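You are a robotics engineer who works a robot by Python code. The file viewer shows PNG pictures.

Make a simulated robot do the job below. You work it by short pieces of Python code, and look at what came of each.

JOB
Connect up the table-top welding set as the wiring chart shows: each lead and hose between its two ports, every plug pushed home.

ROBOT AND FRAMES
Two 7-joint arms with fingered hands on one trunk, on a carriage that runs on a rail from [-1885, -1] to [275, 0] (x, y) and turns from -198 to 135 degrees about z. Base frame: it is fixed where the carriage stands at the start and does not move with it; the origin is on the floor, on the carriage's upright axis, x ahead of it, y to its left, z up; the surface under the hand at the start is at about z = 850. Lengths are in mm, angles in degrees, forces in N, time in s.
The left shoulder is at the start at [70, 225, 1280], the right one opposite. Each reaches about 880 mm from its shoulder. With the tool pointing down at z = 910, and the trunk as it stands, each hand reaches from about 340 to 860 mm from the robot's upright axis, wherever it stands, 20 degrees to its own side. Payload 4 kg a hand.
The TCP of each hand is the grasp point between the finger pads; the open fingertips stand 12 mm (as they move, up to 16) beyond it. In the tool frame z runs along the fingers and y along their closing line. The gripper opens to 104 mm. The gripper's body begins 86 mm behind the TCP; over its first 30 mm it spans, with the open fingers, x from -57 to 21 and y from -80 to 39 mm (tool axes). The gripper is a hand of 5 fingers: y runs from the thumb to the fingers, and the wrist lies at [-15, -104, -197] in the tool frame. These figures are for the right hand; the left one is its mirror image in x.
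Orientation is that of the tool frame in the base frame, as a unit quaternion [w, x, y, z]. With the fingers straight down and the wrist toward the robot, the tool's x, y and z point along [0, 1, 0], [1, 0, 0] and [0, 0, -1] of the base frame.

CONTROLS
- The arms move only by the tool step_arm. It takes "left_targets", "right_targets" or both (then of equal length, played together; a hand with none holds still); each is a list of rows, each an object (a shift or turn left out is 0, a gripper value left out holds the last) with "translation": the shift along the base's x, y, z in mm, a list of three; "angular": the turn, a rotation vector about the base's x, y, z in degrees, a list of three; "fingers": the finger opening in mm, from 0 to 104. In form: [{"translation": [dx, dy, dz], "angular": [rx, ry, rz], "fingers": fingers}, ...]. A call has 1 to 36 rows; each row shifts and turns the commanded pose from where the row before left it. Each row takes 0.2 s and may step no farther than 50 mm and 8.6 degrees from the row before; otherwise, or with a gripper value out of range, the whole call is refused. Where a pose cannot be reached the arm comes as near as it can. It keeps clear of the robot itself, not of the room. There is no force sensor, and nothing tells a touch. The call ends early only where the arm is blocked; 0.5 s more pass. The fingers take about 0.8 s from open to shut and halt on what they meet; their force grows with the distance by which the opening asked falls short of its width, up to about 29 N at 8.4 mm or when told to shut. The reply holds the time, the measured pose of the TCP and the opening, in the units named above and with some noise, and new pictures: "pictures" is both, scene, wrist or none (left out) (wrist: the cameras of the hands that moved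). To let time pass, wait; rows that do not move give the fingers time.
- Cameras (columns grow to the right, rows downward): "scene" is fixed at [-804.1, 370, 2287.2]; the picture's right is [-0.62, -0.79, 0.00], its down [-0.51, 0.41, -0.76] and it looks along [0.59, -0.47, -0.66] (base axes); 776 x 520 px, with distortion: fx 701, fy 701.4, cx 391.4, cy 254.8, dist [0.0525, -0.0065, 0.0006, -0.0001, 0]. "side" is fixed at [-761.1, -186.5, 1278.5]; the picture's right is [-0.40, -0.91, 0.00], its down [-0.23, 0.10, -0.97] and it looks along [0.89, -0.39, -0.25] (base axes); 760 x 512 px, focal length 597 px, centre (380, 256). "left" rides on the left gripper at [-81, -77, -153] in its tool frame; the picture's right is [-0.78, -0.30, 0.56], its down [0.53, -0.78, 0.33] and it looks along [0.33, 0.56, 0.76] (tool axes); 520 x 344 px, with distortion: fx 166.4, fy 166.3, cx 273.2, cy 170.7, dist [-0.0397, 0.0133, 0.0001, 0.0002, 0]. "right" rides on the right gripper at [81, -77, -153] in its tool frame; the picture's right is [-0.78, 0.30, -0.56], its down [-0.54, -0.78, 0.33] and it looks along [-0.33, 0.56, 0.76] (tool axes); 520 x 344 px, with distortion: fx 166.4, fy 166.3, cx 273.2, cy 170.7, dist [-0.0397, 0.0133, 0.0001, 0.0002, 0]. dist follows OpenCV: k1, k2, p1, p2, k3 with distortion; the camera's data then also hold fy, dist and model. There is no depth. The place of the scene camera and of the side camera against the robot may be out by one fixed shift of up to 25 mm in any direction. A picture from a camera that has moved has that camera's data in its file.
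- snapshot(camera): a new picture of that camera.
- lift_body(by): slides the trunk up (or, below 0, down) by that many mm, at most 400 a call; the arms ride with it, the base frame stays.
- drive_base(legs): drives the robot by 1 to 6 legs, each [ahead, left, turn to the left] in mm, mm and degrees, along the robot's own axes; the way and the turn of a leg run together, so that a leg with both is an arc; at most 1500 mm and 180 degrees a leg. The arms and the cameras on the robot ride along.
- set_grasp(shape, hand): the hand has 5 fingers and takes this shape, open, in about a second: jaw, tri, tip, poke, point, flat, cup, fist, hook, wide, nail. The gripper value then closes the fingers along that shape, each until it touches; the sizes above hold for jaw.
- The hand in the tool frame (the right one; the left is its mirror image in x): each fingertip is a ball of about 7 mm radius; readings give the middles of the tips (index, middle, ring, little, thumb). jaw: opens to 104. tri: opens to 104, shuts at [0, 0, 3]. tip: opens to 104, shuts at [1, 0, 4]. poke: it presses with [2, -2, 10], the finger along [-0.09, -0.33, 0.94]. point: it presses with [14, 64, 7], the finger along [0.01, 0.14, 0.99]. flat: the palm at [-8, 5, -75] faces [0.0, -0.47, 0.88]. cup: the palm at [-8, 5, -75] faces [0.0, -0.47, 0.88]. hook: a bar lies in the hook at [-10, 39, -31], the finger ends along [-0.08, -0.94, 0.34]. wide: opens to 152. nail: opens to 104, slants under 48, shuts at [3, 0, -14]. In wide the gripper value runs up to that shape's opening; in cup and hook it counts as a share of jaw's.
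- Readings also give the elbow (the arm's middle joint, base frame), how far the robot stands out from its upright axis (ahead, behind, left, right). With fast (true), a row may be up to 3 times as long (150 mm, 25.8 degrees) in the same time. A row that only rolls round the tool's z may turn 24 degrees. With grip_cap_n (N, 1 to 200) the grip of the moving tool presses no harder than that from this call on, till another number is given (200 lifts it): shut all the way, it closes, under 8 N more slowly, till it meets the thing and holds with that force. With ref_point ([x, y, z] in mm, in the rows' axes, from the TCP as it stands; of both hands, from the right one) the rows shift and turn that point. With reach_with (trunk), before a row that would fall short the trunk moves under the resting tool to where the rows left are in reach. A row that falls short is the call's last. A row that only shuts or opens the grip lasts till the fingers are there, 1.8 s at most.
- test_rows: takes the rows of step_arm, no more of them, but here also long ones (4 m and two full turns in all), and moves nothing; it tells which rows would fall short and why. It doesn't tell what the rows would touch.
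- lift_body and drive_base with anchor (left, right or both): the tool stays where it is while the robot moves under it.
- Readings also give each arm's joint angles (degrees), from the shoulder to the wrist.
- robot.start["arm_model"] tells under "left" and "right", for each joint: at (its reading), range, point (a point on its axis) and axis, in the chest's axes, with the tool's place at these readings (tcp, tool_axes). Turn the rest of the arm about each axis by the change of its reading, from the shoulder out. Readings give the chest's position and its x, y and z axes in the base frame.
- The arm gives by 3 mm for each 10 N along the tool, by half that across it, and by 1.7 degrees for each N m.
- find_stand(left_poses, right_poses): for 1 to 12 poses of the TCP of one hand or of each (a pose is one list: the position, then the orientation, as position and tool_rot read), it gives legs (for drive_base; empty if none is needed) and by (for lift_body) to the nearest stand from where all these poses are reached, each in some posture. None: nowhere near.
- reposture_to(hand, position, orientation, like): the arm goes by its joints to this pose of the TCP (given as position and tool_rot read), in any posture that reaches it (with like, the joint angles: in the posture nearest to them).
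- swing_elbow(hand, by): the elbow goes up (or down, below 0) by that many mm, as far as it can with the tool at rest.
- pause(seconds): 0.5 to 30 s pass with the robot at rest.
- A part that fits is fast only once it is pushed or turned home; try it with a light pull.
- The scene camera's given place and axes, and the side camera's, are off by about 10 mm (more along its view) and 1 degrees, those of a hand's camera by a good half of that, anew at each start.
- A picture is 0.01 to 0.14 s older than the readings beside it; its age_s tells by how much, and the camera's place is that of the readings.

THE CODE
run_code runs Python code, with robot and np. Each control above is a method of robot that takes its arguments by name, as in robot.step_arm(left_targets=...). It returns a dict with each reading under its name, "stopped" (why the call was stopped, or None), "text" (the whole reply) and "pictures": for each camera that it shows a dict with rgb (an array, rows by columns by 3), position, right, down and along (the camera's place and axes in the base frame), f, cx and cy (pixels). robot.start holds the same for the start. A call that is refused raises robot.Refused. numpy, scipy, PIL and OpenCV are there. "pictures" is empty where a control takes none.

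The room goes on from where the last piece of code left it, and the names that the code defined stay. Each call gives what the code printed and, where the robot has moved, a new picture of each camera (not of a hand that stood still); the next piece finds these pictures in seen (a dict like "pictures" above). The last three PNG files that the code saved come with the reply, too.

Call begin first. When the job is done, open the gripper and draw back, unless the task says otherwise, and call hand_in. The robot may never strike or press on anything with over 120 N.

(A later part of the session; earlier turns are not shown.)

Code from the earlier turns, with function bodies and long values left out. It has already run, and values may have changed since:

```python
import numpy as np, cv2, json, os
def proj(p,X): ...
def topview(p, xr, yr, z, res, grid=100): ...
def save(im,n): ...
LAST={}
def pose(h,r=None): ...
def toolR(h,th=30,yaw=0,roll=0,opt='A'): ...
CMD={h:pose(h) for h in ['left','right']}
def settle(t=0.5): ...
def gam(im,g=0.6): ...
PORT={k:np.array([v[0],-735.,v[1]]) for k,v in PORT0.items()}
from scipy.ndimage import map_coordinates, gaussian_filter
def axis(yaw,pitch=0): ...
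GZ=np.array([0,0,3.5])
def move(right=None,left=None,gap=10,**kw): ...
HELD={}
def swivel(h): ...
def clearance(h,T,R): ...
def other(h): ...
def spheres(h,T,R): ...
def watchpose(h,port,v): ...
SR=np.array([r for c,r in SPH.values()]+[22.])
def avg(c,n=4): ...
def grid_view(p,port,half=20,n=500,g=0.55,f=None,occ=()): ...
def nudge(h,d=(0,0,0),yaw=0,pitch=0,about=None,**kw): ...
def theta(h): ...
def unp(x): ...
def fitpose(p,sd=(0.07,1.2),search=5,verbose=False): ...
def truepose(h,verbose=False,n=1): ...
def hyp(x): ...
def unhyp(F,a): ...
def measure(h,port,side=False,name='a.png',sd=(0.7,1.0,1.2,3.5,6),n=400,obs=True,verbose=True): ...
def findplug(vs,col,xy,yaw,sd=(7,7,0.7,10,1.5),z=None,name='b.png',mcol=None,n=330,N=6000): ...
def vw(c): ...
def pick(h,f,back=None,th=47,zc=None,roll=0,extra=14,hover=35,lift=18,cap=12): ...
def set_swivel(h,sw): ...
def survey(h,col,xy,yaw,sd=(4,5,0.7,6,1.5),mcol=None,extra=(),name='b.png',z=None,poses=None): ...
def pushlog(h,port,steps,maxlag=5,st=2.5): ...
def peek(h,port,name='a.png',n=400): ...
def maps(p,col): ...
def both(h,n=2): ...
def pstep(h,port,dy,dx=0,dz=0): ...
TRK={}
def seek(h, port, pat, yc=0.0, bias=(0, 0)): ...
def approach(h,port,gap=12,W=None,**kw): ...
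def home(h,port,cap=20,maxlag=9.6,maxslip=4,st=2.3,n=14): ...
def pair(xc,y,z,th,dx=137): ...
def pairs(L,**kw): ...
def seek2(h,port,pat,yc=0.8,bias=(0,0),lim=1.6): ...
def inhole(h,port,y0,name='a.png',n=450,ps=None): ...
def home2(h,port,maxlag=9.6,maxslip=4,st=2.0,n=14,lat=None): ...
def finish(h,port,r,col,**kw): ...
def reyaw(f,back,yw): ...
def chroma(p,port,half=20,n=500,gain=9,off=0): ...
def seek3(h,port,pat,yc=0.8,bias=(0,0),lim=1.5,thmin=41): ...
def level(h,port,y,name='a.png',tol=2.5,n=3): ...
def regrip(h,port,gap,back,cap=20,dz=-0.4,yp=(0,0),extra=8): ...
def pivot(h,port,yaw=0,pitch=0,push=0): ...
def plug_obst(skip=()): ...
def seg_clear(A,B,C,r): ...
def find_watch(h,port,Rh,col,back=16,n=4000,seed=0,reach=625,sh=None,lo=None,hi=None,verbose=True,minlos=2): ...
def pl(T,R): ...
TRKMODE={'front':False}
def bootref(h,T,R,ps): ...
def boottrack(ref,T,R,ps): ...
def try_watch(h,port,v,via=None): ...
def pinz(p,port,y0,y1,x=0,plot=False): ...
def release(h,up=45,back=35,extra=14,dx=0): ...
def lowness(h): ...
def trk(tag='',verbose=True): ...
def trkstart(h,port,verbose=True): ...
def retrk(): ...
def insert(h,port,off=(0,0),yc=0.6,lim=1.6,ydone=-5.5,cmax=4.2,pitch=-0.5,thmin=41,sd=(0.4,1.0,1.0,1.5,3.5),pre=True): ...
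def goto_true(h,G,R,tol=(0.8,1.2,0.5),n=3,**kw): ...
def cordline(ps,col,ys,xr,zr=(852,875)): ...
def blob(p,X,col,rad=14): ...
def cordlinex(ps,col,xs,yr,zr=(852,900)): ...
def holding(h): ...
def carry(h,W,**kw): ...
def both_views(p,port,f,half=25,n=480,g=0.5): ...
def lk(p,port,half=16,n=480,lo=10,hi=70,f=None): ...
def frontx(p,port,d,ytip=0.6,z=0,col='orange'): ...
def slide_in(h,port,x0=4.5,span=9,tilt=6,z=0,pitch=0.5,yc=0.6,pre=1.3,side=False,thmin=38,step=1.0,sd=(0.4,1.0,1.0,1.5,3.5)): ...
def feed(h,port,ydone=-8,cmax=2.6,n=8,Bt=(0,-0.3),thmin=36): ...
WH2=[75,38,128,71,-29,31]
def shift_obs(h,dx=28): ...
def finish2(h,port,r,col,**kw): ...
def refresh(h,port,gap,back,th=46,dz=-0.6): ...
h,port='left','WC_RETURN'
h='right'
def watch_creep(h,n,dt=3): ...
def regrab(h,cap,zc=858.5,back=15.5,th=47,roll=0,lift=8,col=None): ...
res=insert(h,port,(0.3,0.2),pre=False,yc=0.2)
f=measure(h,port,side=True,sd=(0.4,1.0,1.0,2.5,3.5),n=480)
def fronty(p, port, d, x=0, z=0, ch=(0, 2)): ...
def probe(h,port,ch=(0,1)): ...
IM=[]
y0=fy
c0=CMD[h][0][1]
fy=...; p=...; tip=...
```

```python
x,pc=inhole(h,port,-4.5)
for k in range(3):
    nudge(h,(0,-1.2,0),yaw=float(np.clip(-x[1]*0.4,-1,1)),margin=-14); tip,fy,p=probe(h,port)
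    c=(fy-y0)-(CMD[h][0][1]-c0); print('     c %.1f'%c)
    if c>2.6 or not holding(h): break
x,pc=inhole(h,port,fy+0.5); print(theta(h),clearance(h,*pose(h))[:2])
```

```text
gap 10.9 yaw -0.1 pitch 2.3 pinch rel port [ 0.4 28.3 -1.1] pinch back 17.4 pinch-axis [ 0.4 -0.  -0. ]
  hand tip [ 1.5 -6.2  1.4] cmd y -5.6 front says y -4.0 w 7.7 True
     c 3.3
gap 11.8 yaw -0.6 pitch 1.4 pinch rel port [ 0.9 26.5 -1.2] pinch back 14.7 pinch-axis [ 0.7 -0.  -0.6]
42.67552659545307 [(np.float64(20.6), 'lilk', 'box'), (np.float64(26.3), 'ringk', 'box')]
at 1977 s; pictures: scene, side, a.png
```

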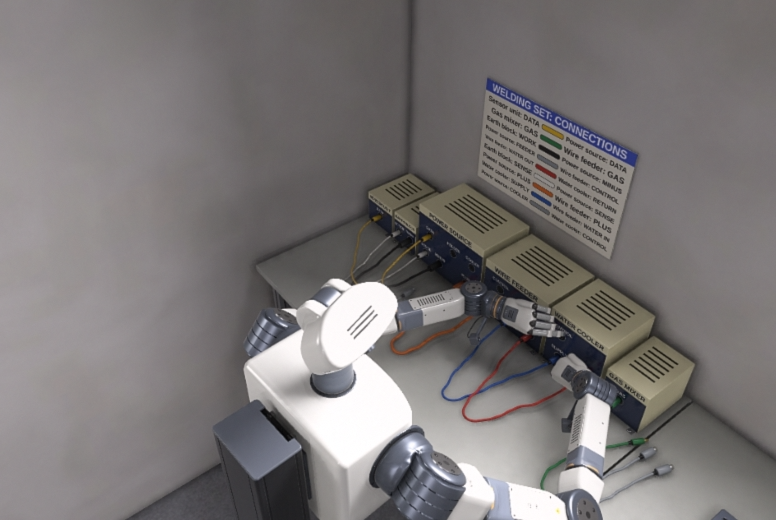

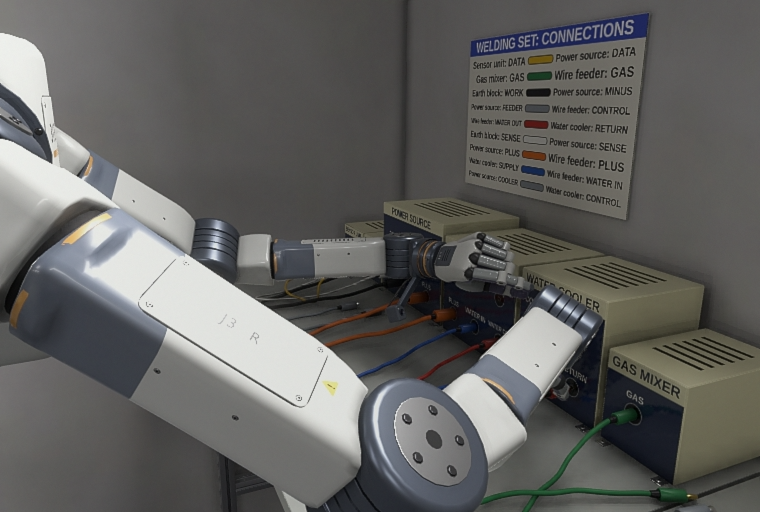

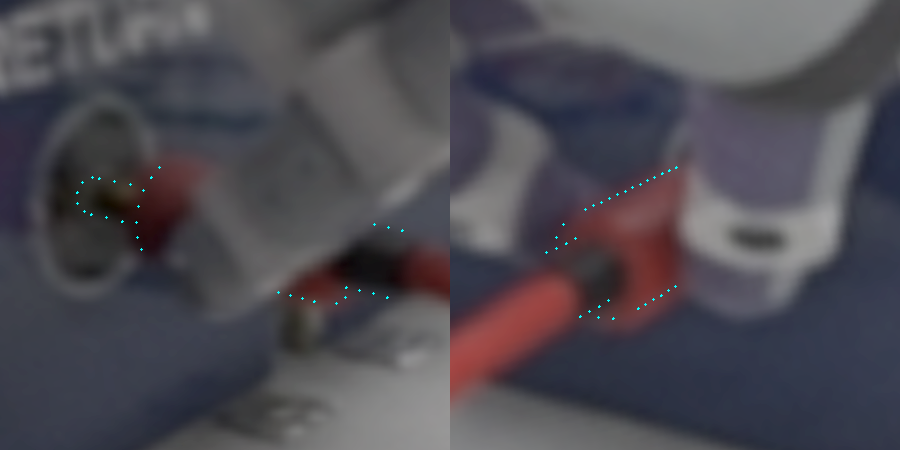

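```python
def fr(h,port,ch=(0,1)):
    p=fitpose(avg(other(h),3))[0]; d=HELD[h]['d']; return fronty(p,port,d,x=0,z=0,ch=ch)-d[3]
ya=fr(h,port); print(ya)
for dv in [(0,0,0.8),(-0.8,0,0),(0,-0.3,0.6),(-0.7,0,0),(1.5,-0.3,0),(0.8,0,0)]:
    nudge(h,dv,margin=-14); yb=fr(h,port); print(dv,round(yb,1),holding(h),np.round(pose(h)[0]-CMD[h][0],1))
    if yb<ya-1.5 or not holding(h): break
x,pc=inhole(h,port,yb+1)
```

```text
-4.689118551759641
(0, 0, 0.8) -4.8 True [ 1.1  0.5 -0.8]
(-0.8, 0, 0) -4.7 True [ 1.4  0.6 -0.5]
(0, -0.3, 0.6) -5.3 True [ 1.5  0.7 -0.9]
(-0.7, 0, 0) -5.3 True [ 1.7  1.  -0.1]
(1.5, -0.3, 0) -5.5 True [ 1.5  1.5 -0.3]
(0.8, 0, 0) -6.5 True [ 0.8  1.4 -0.4]
gap 9.3 yaw -0.5 pitch 0.6 pinch rel port [ 0.5 26.8 -1.1] pinch back 17.4 pinch-axis [ 0.3 -0.  -0.8]
at 1983 s; pictures: scene, side, a.png
```

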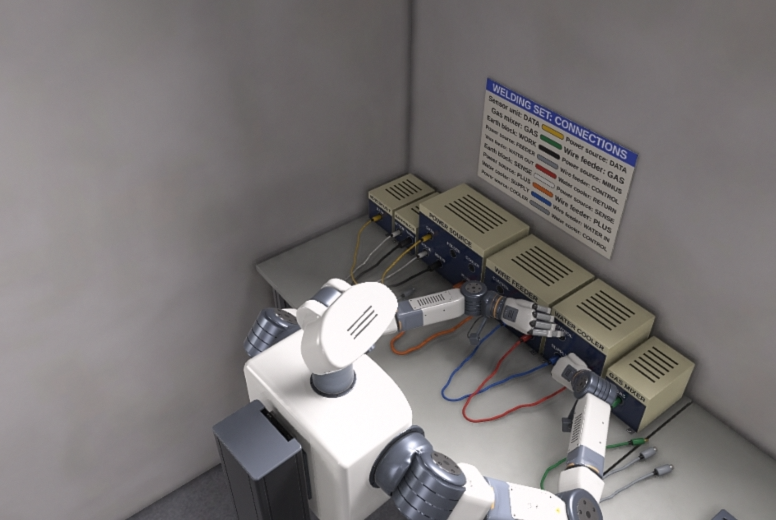

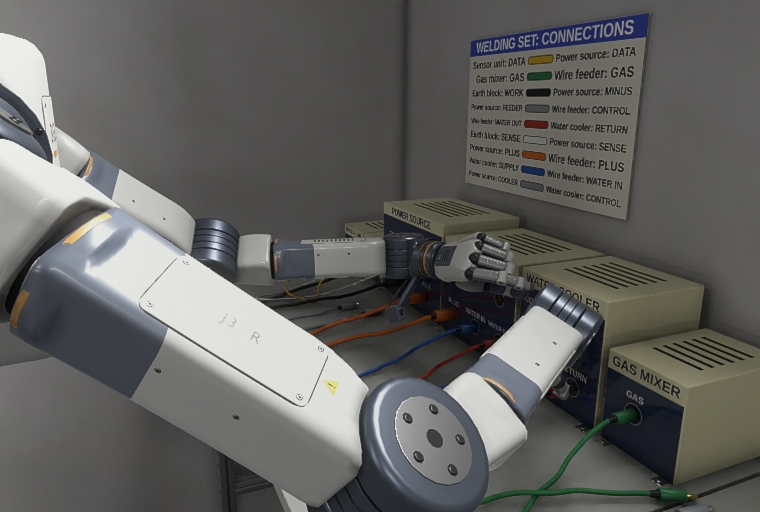

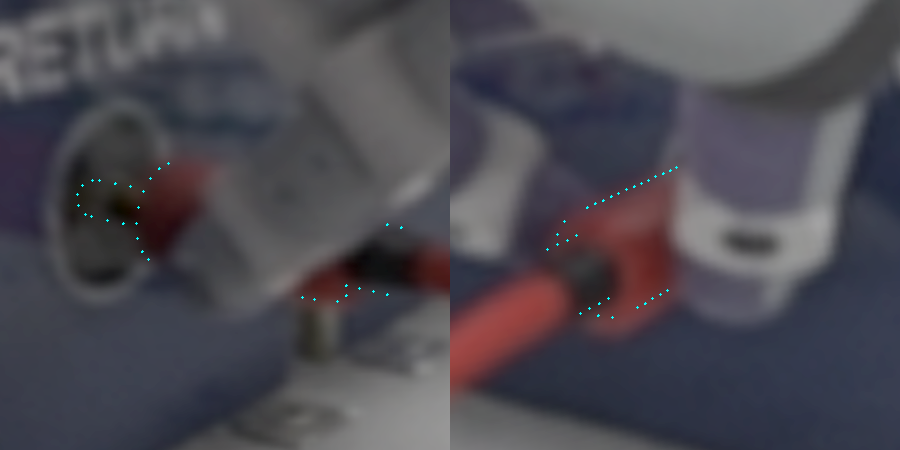

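```python
for k in range(2):
    nudge(h,(0.2,-1.2,0),margin=-14); yb=fr(h,port); print(round(yb,1),holding(h),np.round(pose(h)[0]-CMD[h][0],1))
x,pc=inhole(h,port,yb+0.7,name=None)
trkstart(h,port,verbose=False); nudge(h,(0,1.2,0),margin=-14)
x,pc=refresh(h,port,x[0],17,th=46,dz=-1.5); print(fr(h,port))
```

```text
-6.9 True [ 1.9  1.5 -0.5]
-8.1 True [ 0.7  1.3 -0.4]
gap 8.1 yaw -2.4 pitch 1.4 pinch rel port [ 0.8 24.9 -0.8] pinch back 16.8 pinch-axis [-0.3  0.  -0.2]
regrip err [ 0.1 -0.   0.4] w 9.8 [1.0, 10.9, 5.0] [0.1, -12.1, 2.3]
gap 8.4 yaw 0.1 pitch 2.4 pinch rel port [-0.7 25.2 -2.1] pinch back 16.9 pinch-axis [-0.7 -0.  -1. ]
-7.2309014587902585
at 1996 s; pictures: scene, right, side, a.png
```

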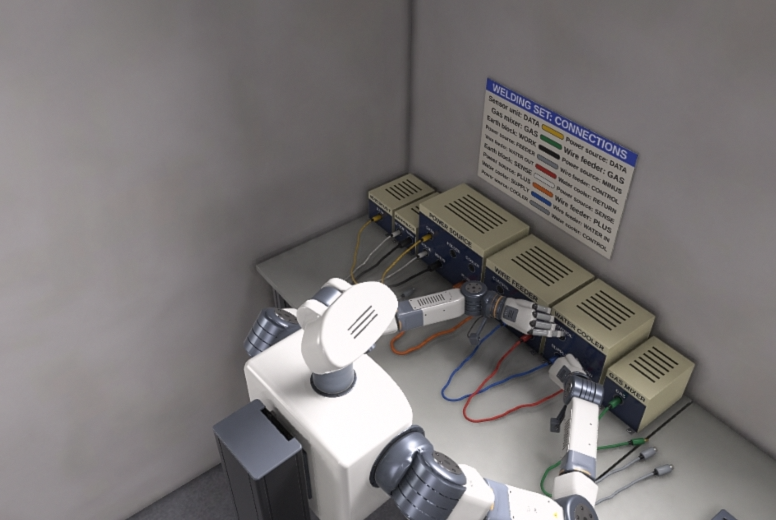

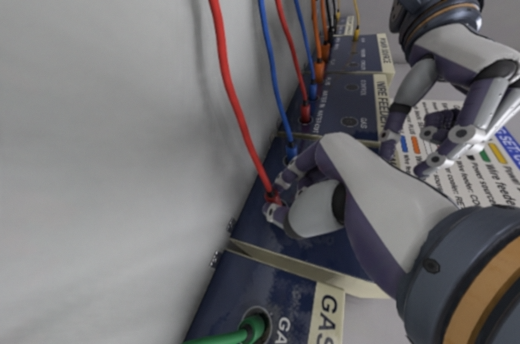

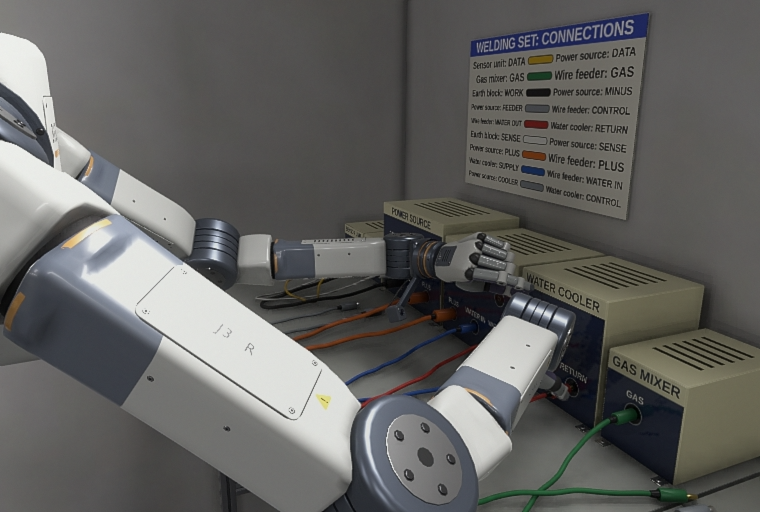

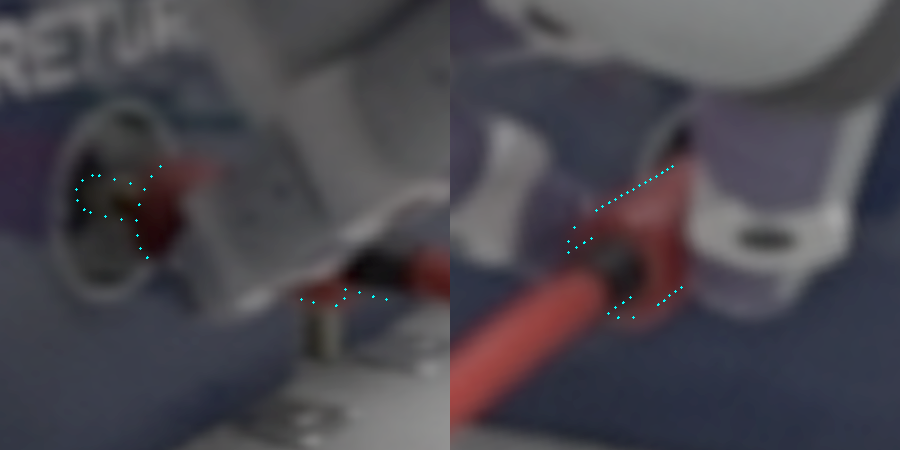

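```python
TRKMODE['front']=True
trkstart(h,port); r0=trk()
r=home2(h,port,maxlag=8.3,maxslip=3.8,st=1.8,lat=(r0['tip'][0]+0.3,r0['tip'][2]+1.0))
TRKMODE['front']=False
print(fr(h,port))
```

```text
track from [-0.  -6.9  0. ] boot [-0.  38.4  0. ] [325, 264]
 hand [-0.1 -6.9  0. ] plug y -6.9 boot [-0. -0.] lag [-0.1 -0.   0. ] slip [ 0.  -0.1 -0.1] [0.01, 0.01] w 9.8
0 hand [ 0.7 -8.   1.4] plug y -7.2 boot [0.8 1.4] lag [0.6 0.7 0.6] slip [0.1 0.7 0. ] [0.19, 0.07] w 9.9
1 hand [ 0.8 -9.1  1.1] plug y -8.3 boot [0.8 0.8] lag [0.9 1.4 0.7] slip [ 0.1  0.8 -0.3] [0.14, 0.09] w 9.9
2 hand [ 0.5 -9.8  2. ] plug y -9.3 boot [1.1 1.9] lag [0.9 2.5 1.6] slip [ 0.7  0.5 -0.1] [0.29, 0.16] w 10.1
3 hand [  0.5 -10.    1.1] plug y -9.9 boot [1.2 0.9] lag [1.1 4.1 1.4] slip [ 0.8  0.2 -0.2] [0.22, 0.21] w 10.1
4 hand [  0.8 -11.2   0.6] plug y -10.7 boot [1.4 0.4] lag [1.6 4.7 0.9] slip [ 0.6  0.5 -0.2] [0.21, 0.25] w 10.1
5 hand [  0.8 -12.1   0.9] plug y -11.3 boot [1.3 1.1] lag [1.9 5.5 1.1] slip [0.6 0.8 0. ] [0.26, 0.31] w 10.1
6 hand [  0.5 -15.4   0.7] plug y -15.0 boot [1.  0.8] lag [2.  4.1 0.7] slip [0.6 0.4 0. ] [0.27, 0.42] w 10.8
7 hand [  0.4 -15.7   0.9] plug y -15.4 boot [1.  1.4] lag [2.1 5.6 0.8] slip [0.7 0.3 0.4] [0.33, 0.45] w 10.8
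8 hand [  0.5 -16.4   1.2] plug y -16.0 boot [1.4 1.6] lag [2.2 6.6 1.1] slip [1.  0.4 0.3] [0.37, 0.47] w 10.9
9 hand [  0.2 -17.    1.6] plug y -16.6 boot [1.4 1.4] lag [2.1 7.8 1.6] slip [ 1.4  0.4 -0.3] [0.43, 0.52] w 10.8
10 hand [  0.4 -17.5   1.3] plug y -16.4 boot [1.9 1.3] lag [2.3 9.2 1.8] slip [ 1.6  1.1 -0.1] [0.43, 0.59] w 11.1
theta 45.6 [(np.float64(9.3), 'lilk', 'box'), (np.float64(13.8), 'ringk', 'box')]
7.4843986589862155
at 2007 s; pictures: scene, right, side, b.png
```

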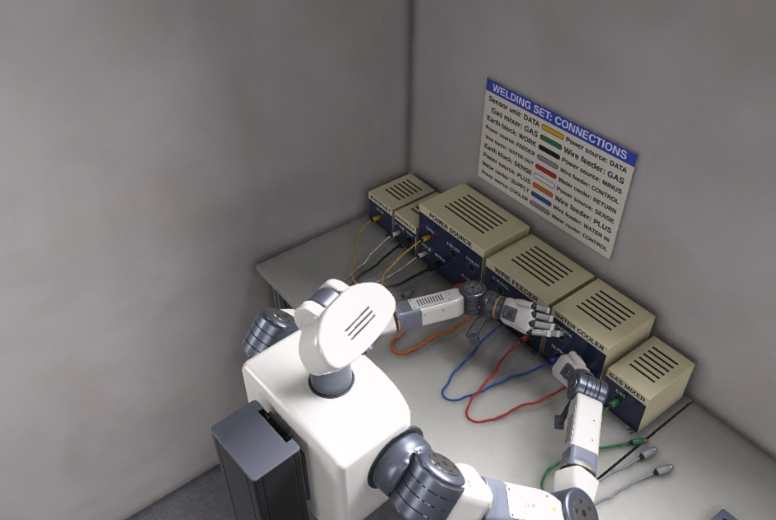

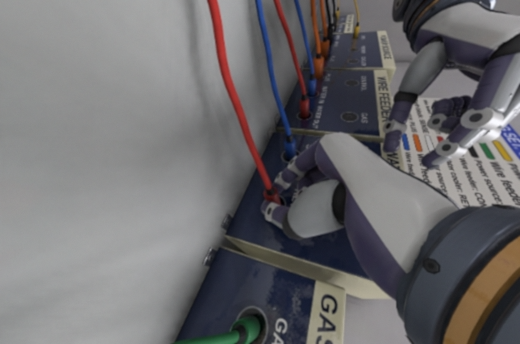

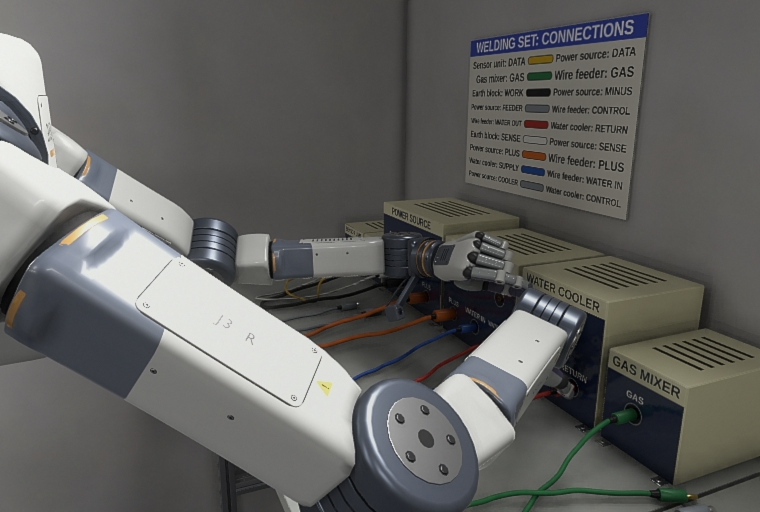

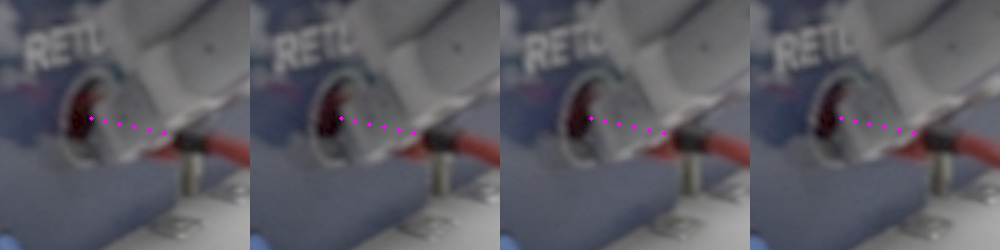

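```python
finish2(h,port,r,'red',up=35,dx=-18)
move(left=(np.array([0,-630,1040.]),toolR('left',45,0)),quiet=True)
move(right=[(np.array([-230,-650,985.]),toolR('right',40,-5)),(np.array([-330,-660,965.]),toolR('right',30,-20))],quiet=True); settle()
p=vw('right'); save(gam(topview(p,(-520,-170),(-790,-420),856,0.5,50),0.9),'b.png')
fg=findplug([p,vw('side')],'green',(-362,-742),-25,sd=(5,5,0.5,10,1.5),name='c.png')
print(swivel('right'),LAST['right_elbow'])
```

```text
WC_RETURN red gap 2.0 yaw,pitch [ 0.  -1.2]
green F [-363.3 -739.   857.7] yp [-23.7  -4.3] n [51, 61] score 66
(61, 230, 477) [-559.1, -273.9, 1082.0]
at 2017 s; pictures: scene, right, left, side, a.png, b.png, c.png
```

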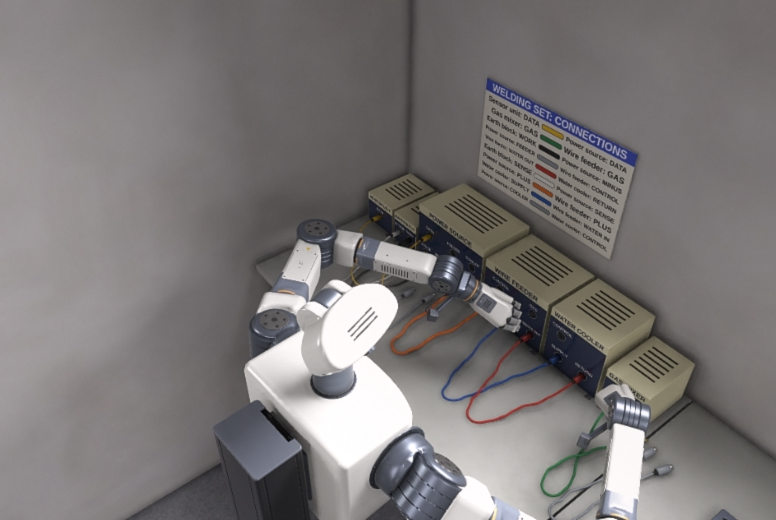

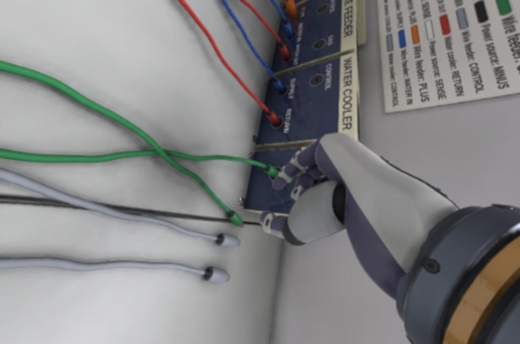

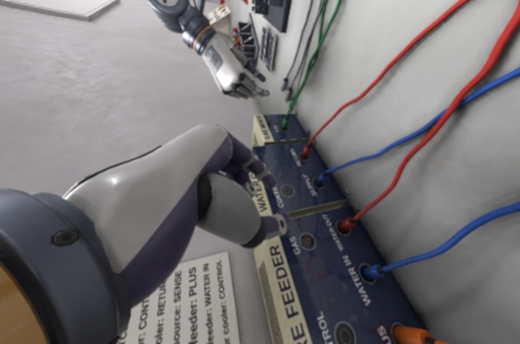

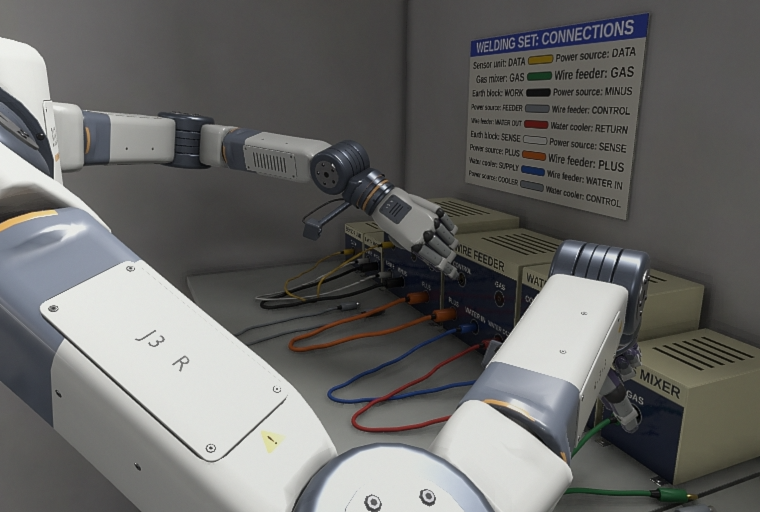

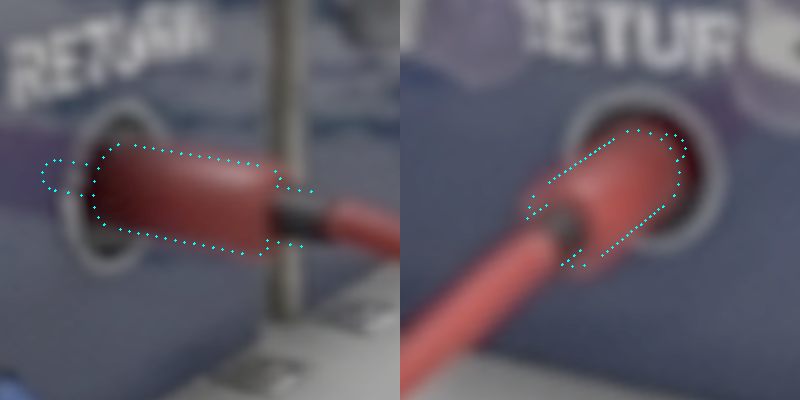

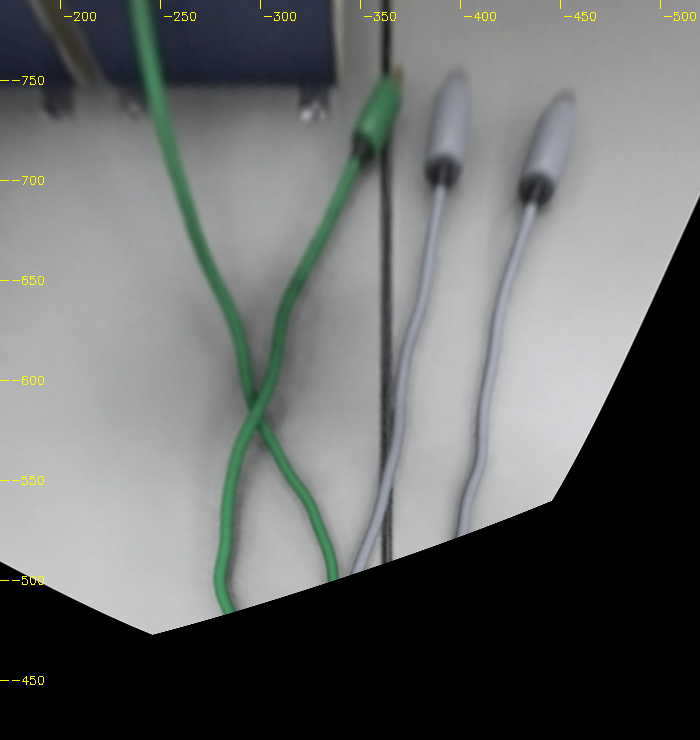

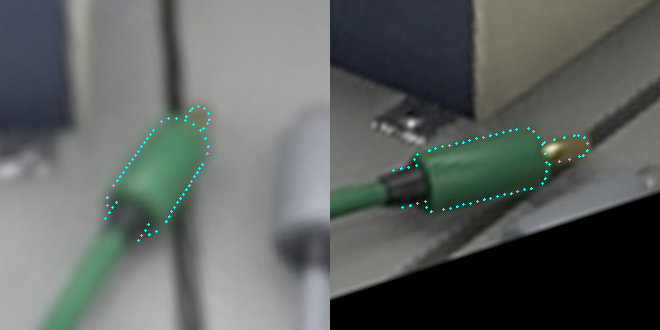

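```python
h='right'; g_=dict(fg); G=fg['F']-axis(fg['yp'][0])*17
for yw in(-24,-18,-12):
    R=toolR(h,48,yw); T=np.array([G[0],G[1],858.2])-R@GZ; S=spheres(h,T,R); ob=plug_obst()
    print(yw,clearance(h,T,R)[:3],round(min((np.linalg.norm(S-c,axis=1)-SR-r_).min() for c,r_ in ob),1))
fg=survey(h,'green',(-363.3,-739),-24,sd=(2,2,0.5,4,2),poses=[((10,15,85),30,-22),((0,10,50),45,-20)],extra=('side',))
```

```text
-24 [(np.float64(9.8), 'lilk', 'box'), (np.float64(11.8), 'ringk', 'box'), (np.float64(19.9), 'midk', 'box')] 5.7
-18 [(np.float64(13.2), 'lilk', 'box'), (np.float64(15.7), 'ringk', 'box'), (np.float64(22.7), 'idxk', 'table')] 10.2
-12 [(np.float64(16.6), 'lilk', 'box'), (np.float64(19.6), 'ringk', 'box'), (np.float64(22.7), 'idxk', 'table')] 13.9
green F [-363.2 -739.2  857.7] yp [-23.9  -4.3] n [52, 48, 61] score 96
at 2020 s; pictures: scene, right, side, b.png
```

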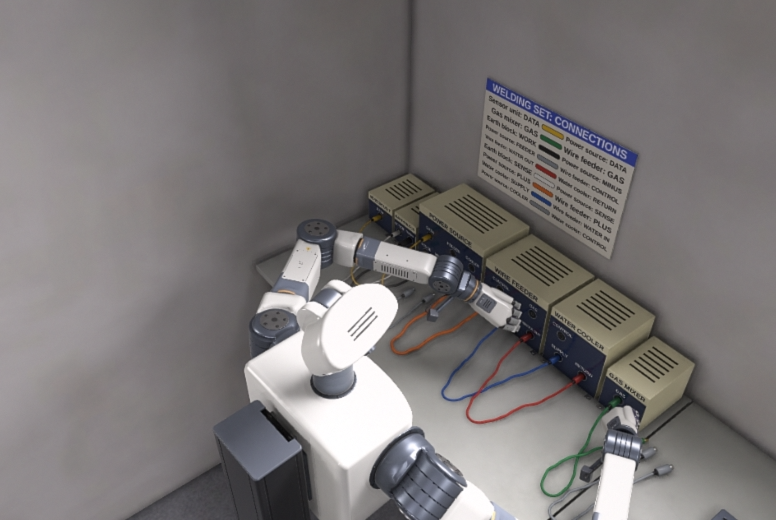

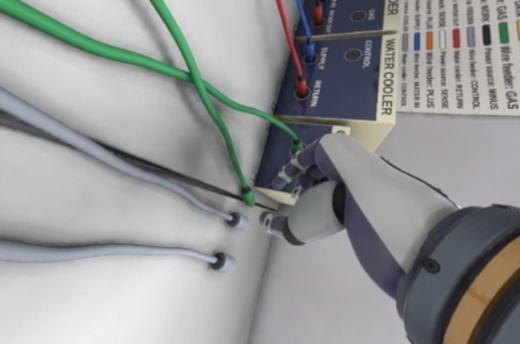

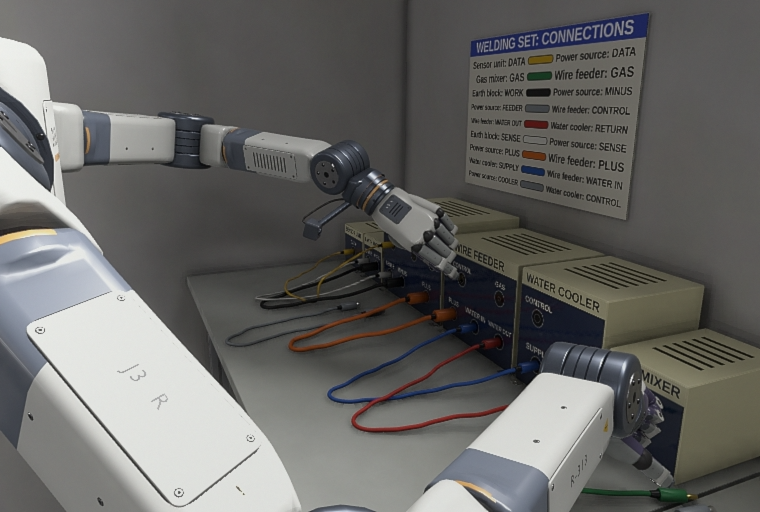

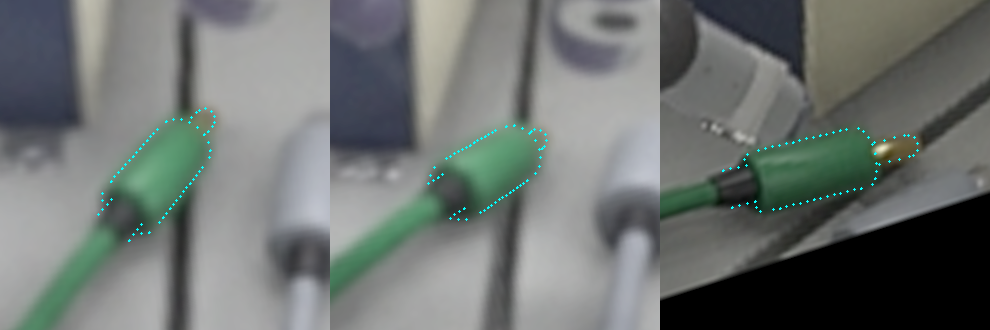

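```python
g_=dict(fg); G=fg['F']-fg['a']*16.5; a2=axis(-21,-4); g_['yp']=np.array([-21,-4.]); g_['a']=a2; g_['F']=G+a2*16.5
pick(h,g_,back=16.5,cap=12,th=48,zc=858.4,extra=9,lift=0.5); settle(0.6)
move(**{h:(CMD[h][0]+[0,2,7],None)},quiet=True,step=5,margin=-10); settle()
print(holding(h),lowness(h))
carry(h,[(np.array([-335,-675,870.]),toolR(h,48,-14))],step=10,ast=4); settle()
watch_creep(h,4)
```

```text
right pick err [0.5 0.6 0.3] w 6.3 [0.5, 13.1, 4.1] [-0.8, -11.3, 2.3]
True (-0.4, 16.6)
0 (-1.6, 16.1) [-2.2 -9.9] [-0.7, 12.5, 4.4] [0.0, -11.9, 3.8] 7.3
0 (-1.5, 16.1) [-2.3 -9.9] [-0.7, 12.5, 4.4] [0.0, -11.9, 3.8] 7.3
0 (-2.2, 16.1) [ -1.6 -10.1] [1.5, 13.8, 4.4] [-1.0, -13.4, 5.4] 5.3
0 (-1.8, 17.1) [ -2.3 -10.8] [1.5, 13.8, 4.4] [0.6, -12.1, 4.1] 5.9
at 2042 s; pictures: scene, right, side
```

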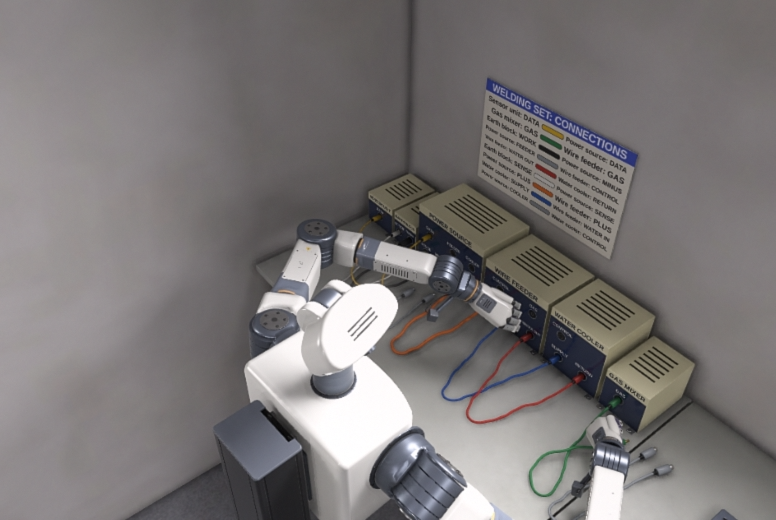

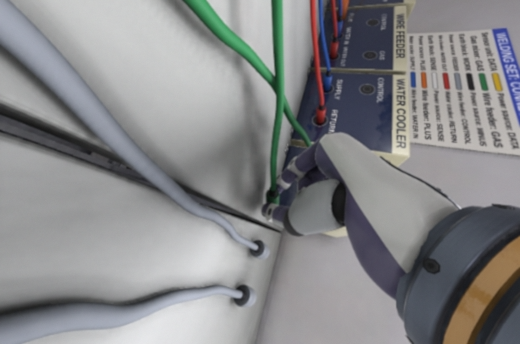

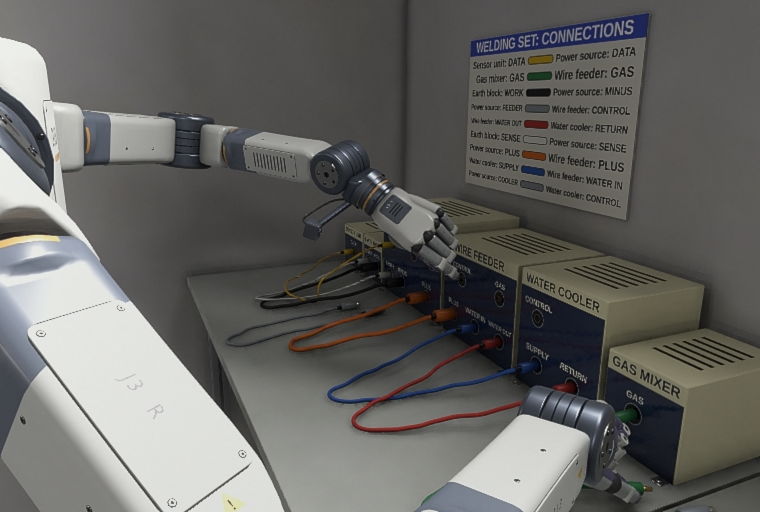

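```python
port='WF_GAS'
print(try_watch(h,port,WH2),swivel('left'))
move(left=watchpose(h,port,[110,55,128,66,-22,26]),quiet=True); settle(); print(swivel('left'),LAST['left_elbow'])
carry(h,[(np.array([-330,-662,935.]),toolR(h,50,-8)),(np.array([-220,-660,955.]),toolR(h,51,5)),(np.array([-90,-668,968.]),toolR(h,51,10)),(np.array([15,-682,971.]),toolR(h,51,6))],step=14,ast=4); settle()
print(holding(h),swivel(h))
f=measure(h,port,side=True,name=None); print(lowness(h),theta(h))
approach(h,port,gap=9,W=WH2)
f=measure(h,port,side=True,n=480); print(lowness(h),theta(h),swivel(h))
```

```text
(True, 'every row is in reach\nleft fingertips at the last pose, as now bent (base frame): [[80.0, -705.0, 1110.0], [132.0, -681.0, 1118.0], [145.0, -685.0, 1132.0], [153.0, -688.0, 1143.0], [114.0, -723.0, 10') (91, 244, 450)
(60, 159, 579) [353.1, -269.6, 1113.8]
True (48, 194, 537)
right prior [ -0.3  -1.9  17.1  -2.3 -10.8] fit [-1.3 -2.4 17.2  0.7 -1.2] n [28, 26, 23]
tip-port [-5.5 31.8  0.3] yaw,pitch [6.9 4.7] theta 50.7 marks [24, 31, 18] w 5.6
(-1.3, 16.7) 50.67321780908672
right prior [-0.  -2.4 17.2  0.7 -1.2] fit [-0.9 -2.2 16.2  1.   4.8] n [26, 27, 21]
tip-port [ 3.  10.3  3.6] yaw,pitch [0.4 5.9] theta 46.3 marks [15, 33, 24] w 5.9
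(-1.3, 16.2) 46.31016920784686 (45, 172, 563)
at 2056 s; pictures: scene, right, left, side, a.png
```

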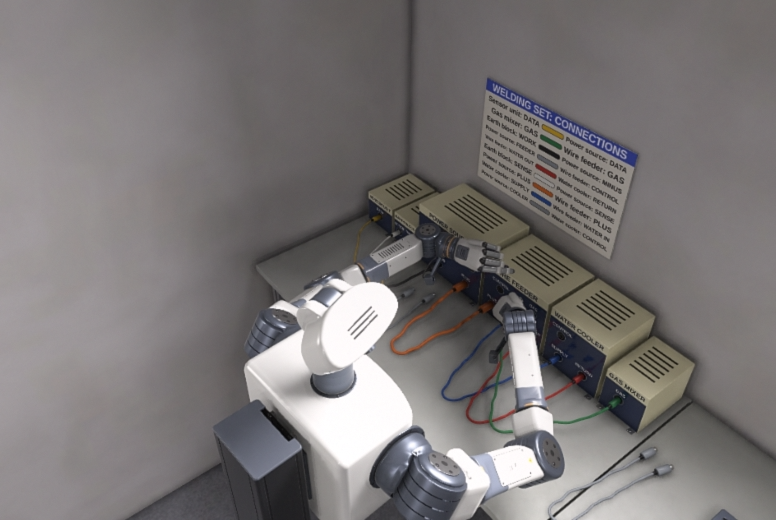

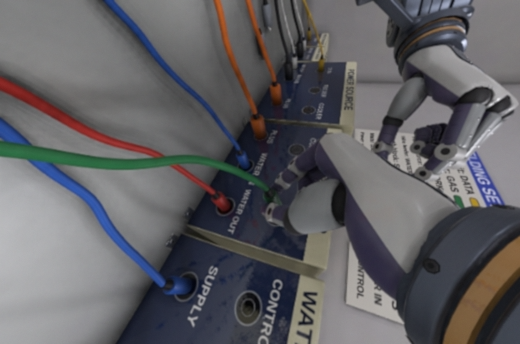

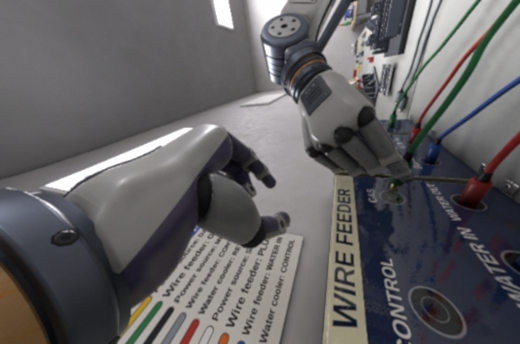

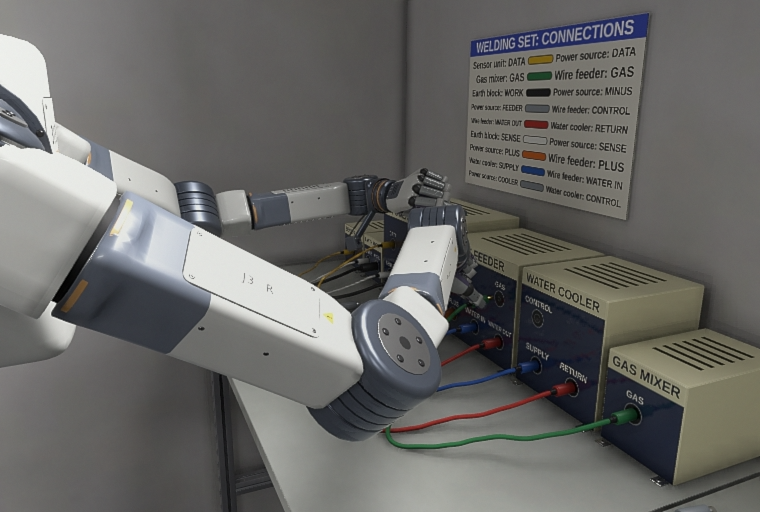

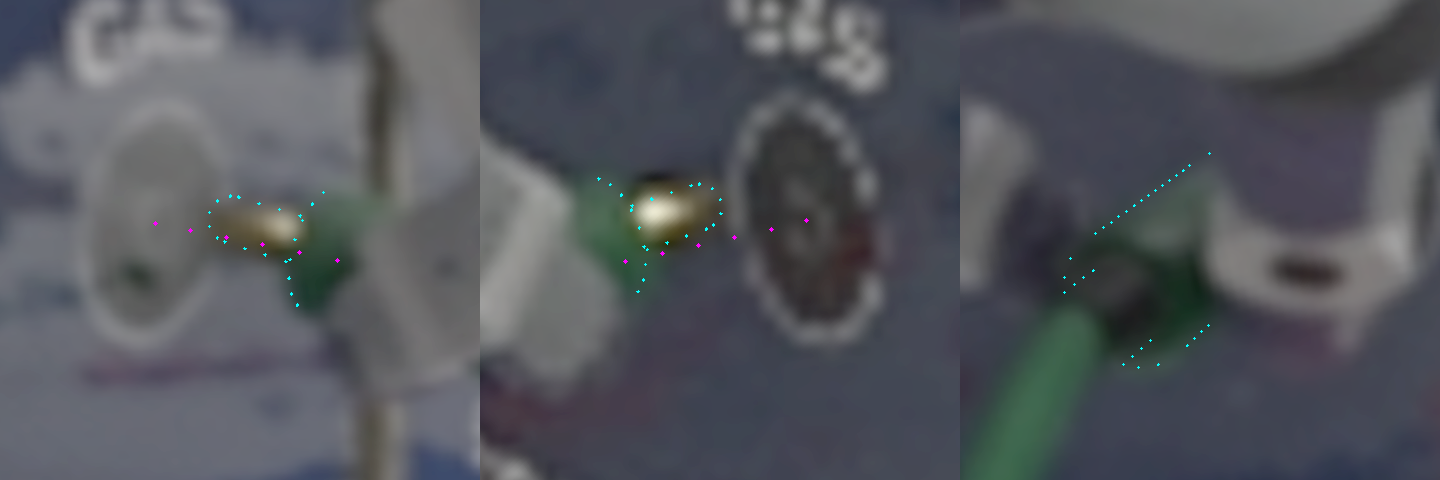

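```python
def direct(h,port,f,off=(0.1,0.5),thmin=37,ch=(1,0),side=True,n=7,pitch=-1.0,yaw=0):
    nudge(h,np.array([off[0],4.0,off[1]])-f['tip'],yaw=yaw-f['yp'][0],pitch=max(pitch-f['yp'][1],thmin-theta(h)),margin=-14)
    f=measure(h,port,side=side,sd=(0.4,1.0,1.0,2.0,4),n=400,verbose=False); print('   lowness',lowness(h))
    e=np.array([off[0],2.0,off[1]])-f['tip']; nudge(h,e,margin=-14)
    f=measure(h,port,side=side,sd=(0.4,0.8,0.8,1.2,2.5),n=400,verbose=False)
    e=np.array([off[0],0,off[1]])-f['tip']; e[1]=-1.2; e[[0,2]]*=0.8
    tip,y0,p=probe(h,port,ch); c0=CMD[h][0][1]; IM=[]; yt=f['tip'][1]
    for k in range(n):
        nudge(h,e,margin=-14); e=np.array([0,-1.2,0]); tip,fy,p=probe(h,port,ch); IM.append(grid_view(p,port,22,300)[0])
        c=(fy-y0)-(CMD[h][0][1]-c0); y=yt+fy-y0; print('     y %.1f c %.1f'%(y,c))
        if c>1.9 or not holding(h) or y<-6: break
    save(np.hstack(IM[-5:]),'b.png'); return y,c
y,c=direct(h,port,f)
if y<-2.5: x,pc=inhole(h,port,y,name='c.png'); print(theta(h),clearance(h,*pose(h))[:2])
```

```text
tip-port [2.3 3.2 3. ] yaw,pitch [2.2 4.7] theta 39.3 marks [15, 31, 24] w 6.2
   lowness (-1.0, 15.2)
tip-port [-0.9  2.3  0.2] yaw,pitch [2.  4.2] theta 39.3 marks [16, 30, 25] w 6.2
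  hand tip [-0.9  2.3  0.2] cmd y 2.9 front says y 1.6 w 6.2 True
  hand tip [0.3 0.3 1. ] cmd y 1.7 front says y -1.0 w 6.2 True
     y -0.4 c -1.4
  hand tip [ 0.5 -0.6  1.1] cmd y 0.5 front says y -0.4 w 6.6 True
     y 0.2 c 0.3
  hand tip [ 0.5 -1.   1.3] cmd y -0.7 front says y 0.2 w 7.0 True
     y 0.9 c 2.2
at 2063 s; pictures: scene, right, side, a.png, b.png
```

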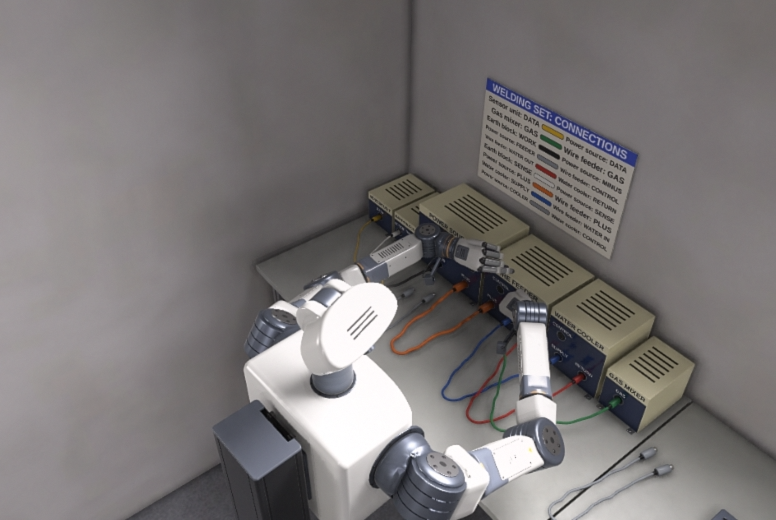

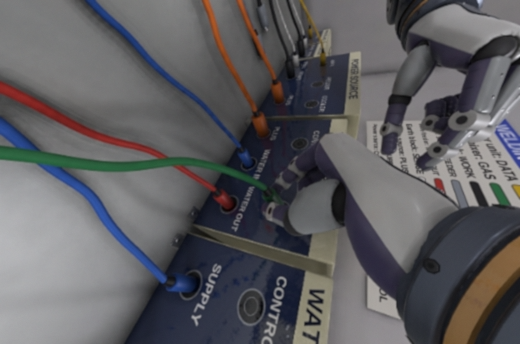

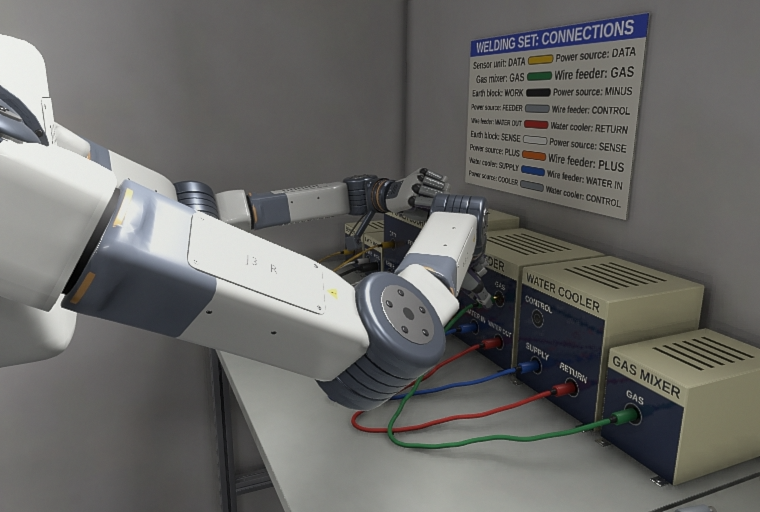

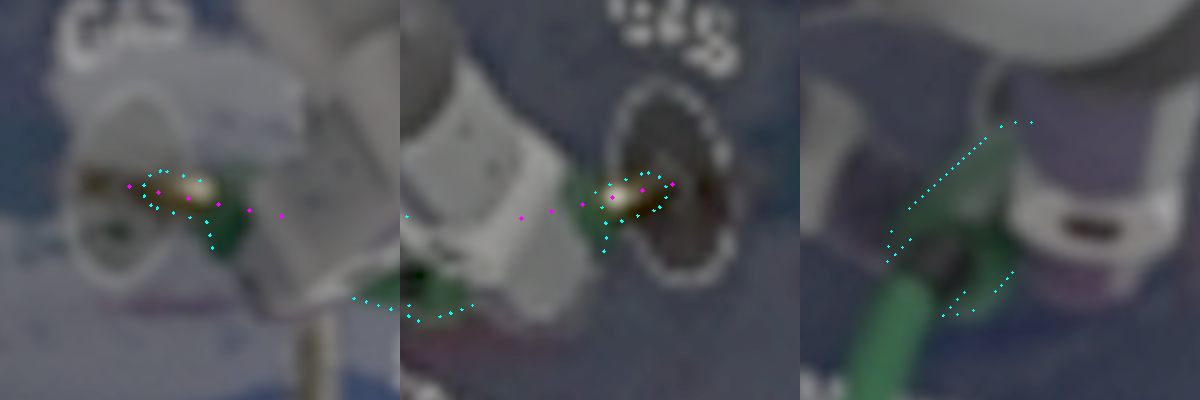

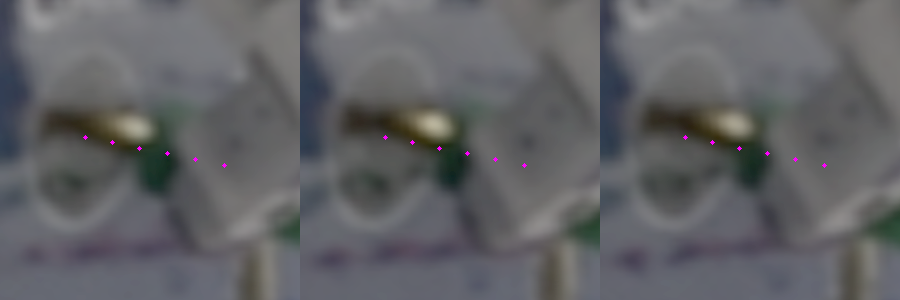

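```python
f=measure(h,port,side=True,sd=(0.4,1.0,1.0,2.0,5),name=None); print(lowness(h))
dz=31*np.sin(np.radians(f['yp'][1]+4))
nudge(h,(0,0.2,dz/2),pitch=3.5,about=GZ,margin=-14)
nudge(h,(0,0.3,dz/2),pitch=3.5,about=GZ,margin=-14)
g=HELD[h]; R0=toolR(h,45); x0=unhyp(R0@g['F'],R0@g['a']); x0[4]-=7+f['yp'][1]+3; F_,a_=hyp(x0); g['F']=R0.T@F_; g['a']=R0.T@a_
f=measure(h,port,side=True,sd=(0.4,1.2,1.2,2.0,6),n=480); print(lowness(h),theta(h))
```

```text
right prior [-0.1 -2.1 15.9  2.9 10.1] fit [-0.4 -1.8 15.3  2.  15.3] n [19, 28, 23]
tip-port [ 0.5 -0.1  4.3] yaw,pitch [1.2 9.3] theta 39.2 marks [15, 31, 25] w 7.0
(-1.1, 15.9)
right prior [ 0.1 -1.8 15.3  2.  -4. ] fit [-0.4 -1.9 15.2  0.9 12. ] n [23, 30, 24]
tip-port [-1.   0.5 12.8] yaw,pitch [-0.2 13.1] theta 46.4 marks [16, 32, 26] w 7.1
(-1.1, 15.8) 46.38022965464563
at 2065 s; pictures: scene, right, side, a.png
```

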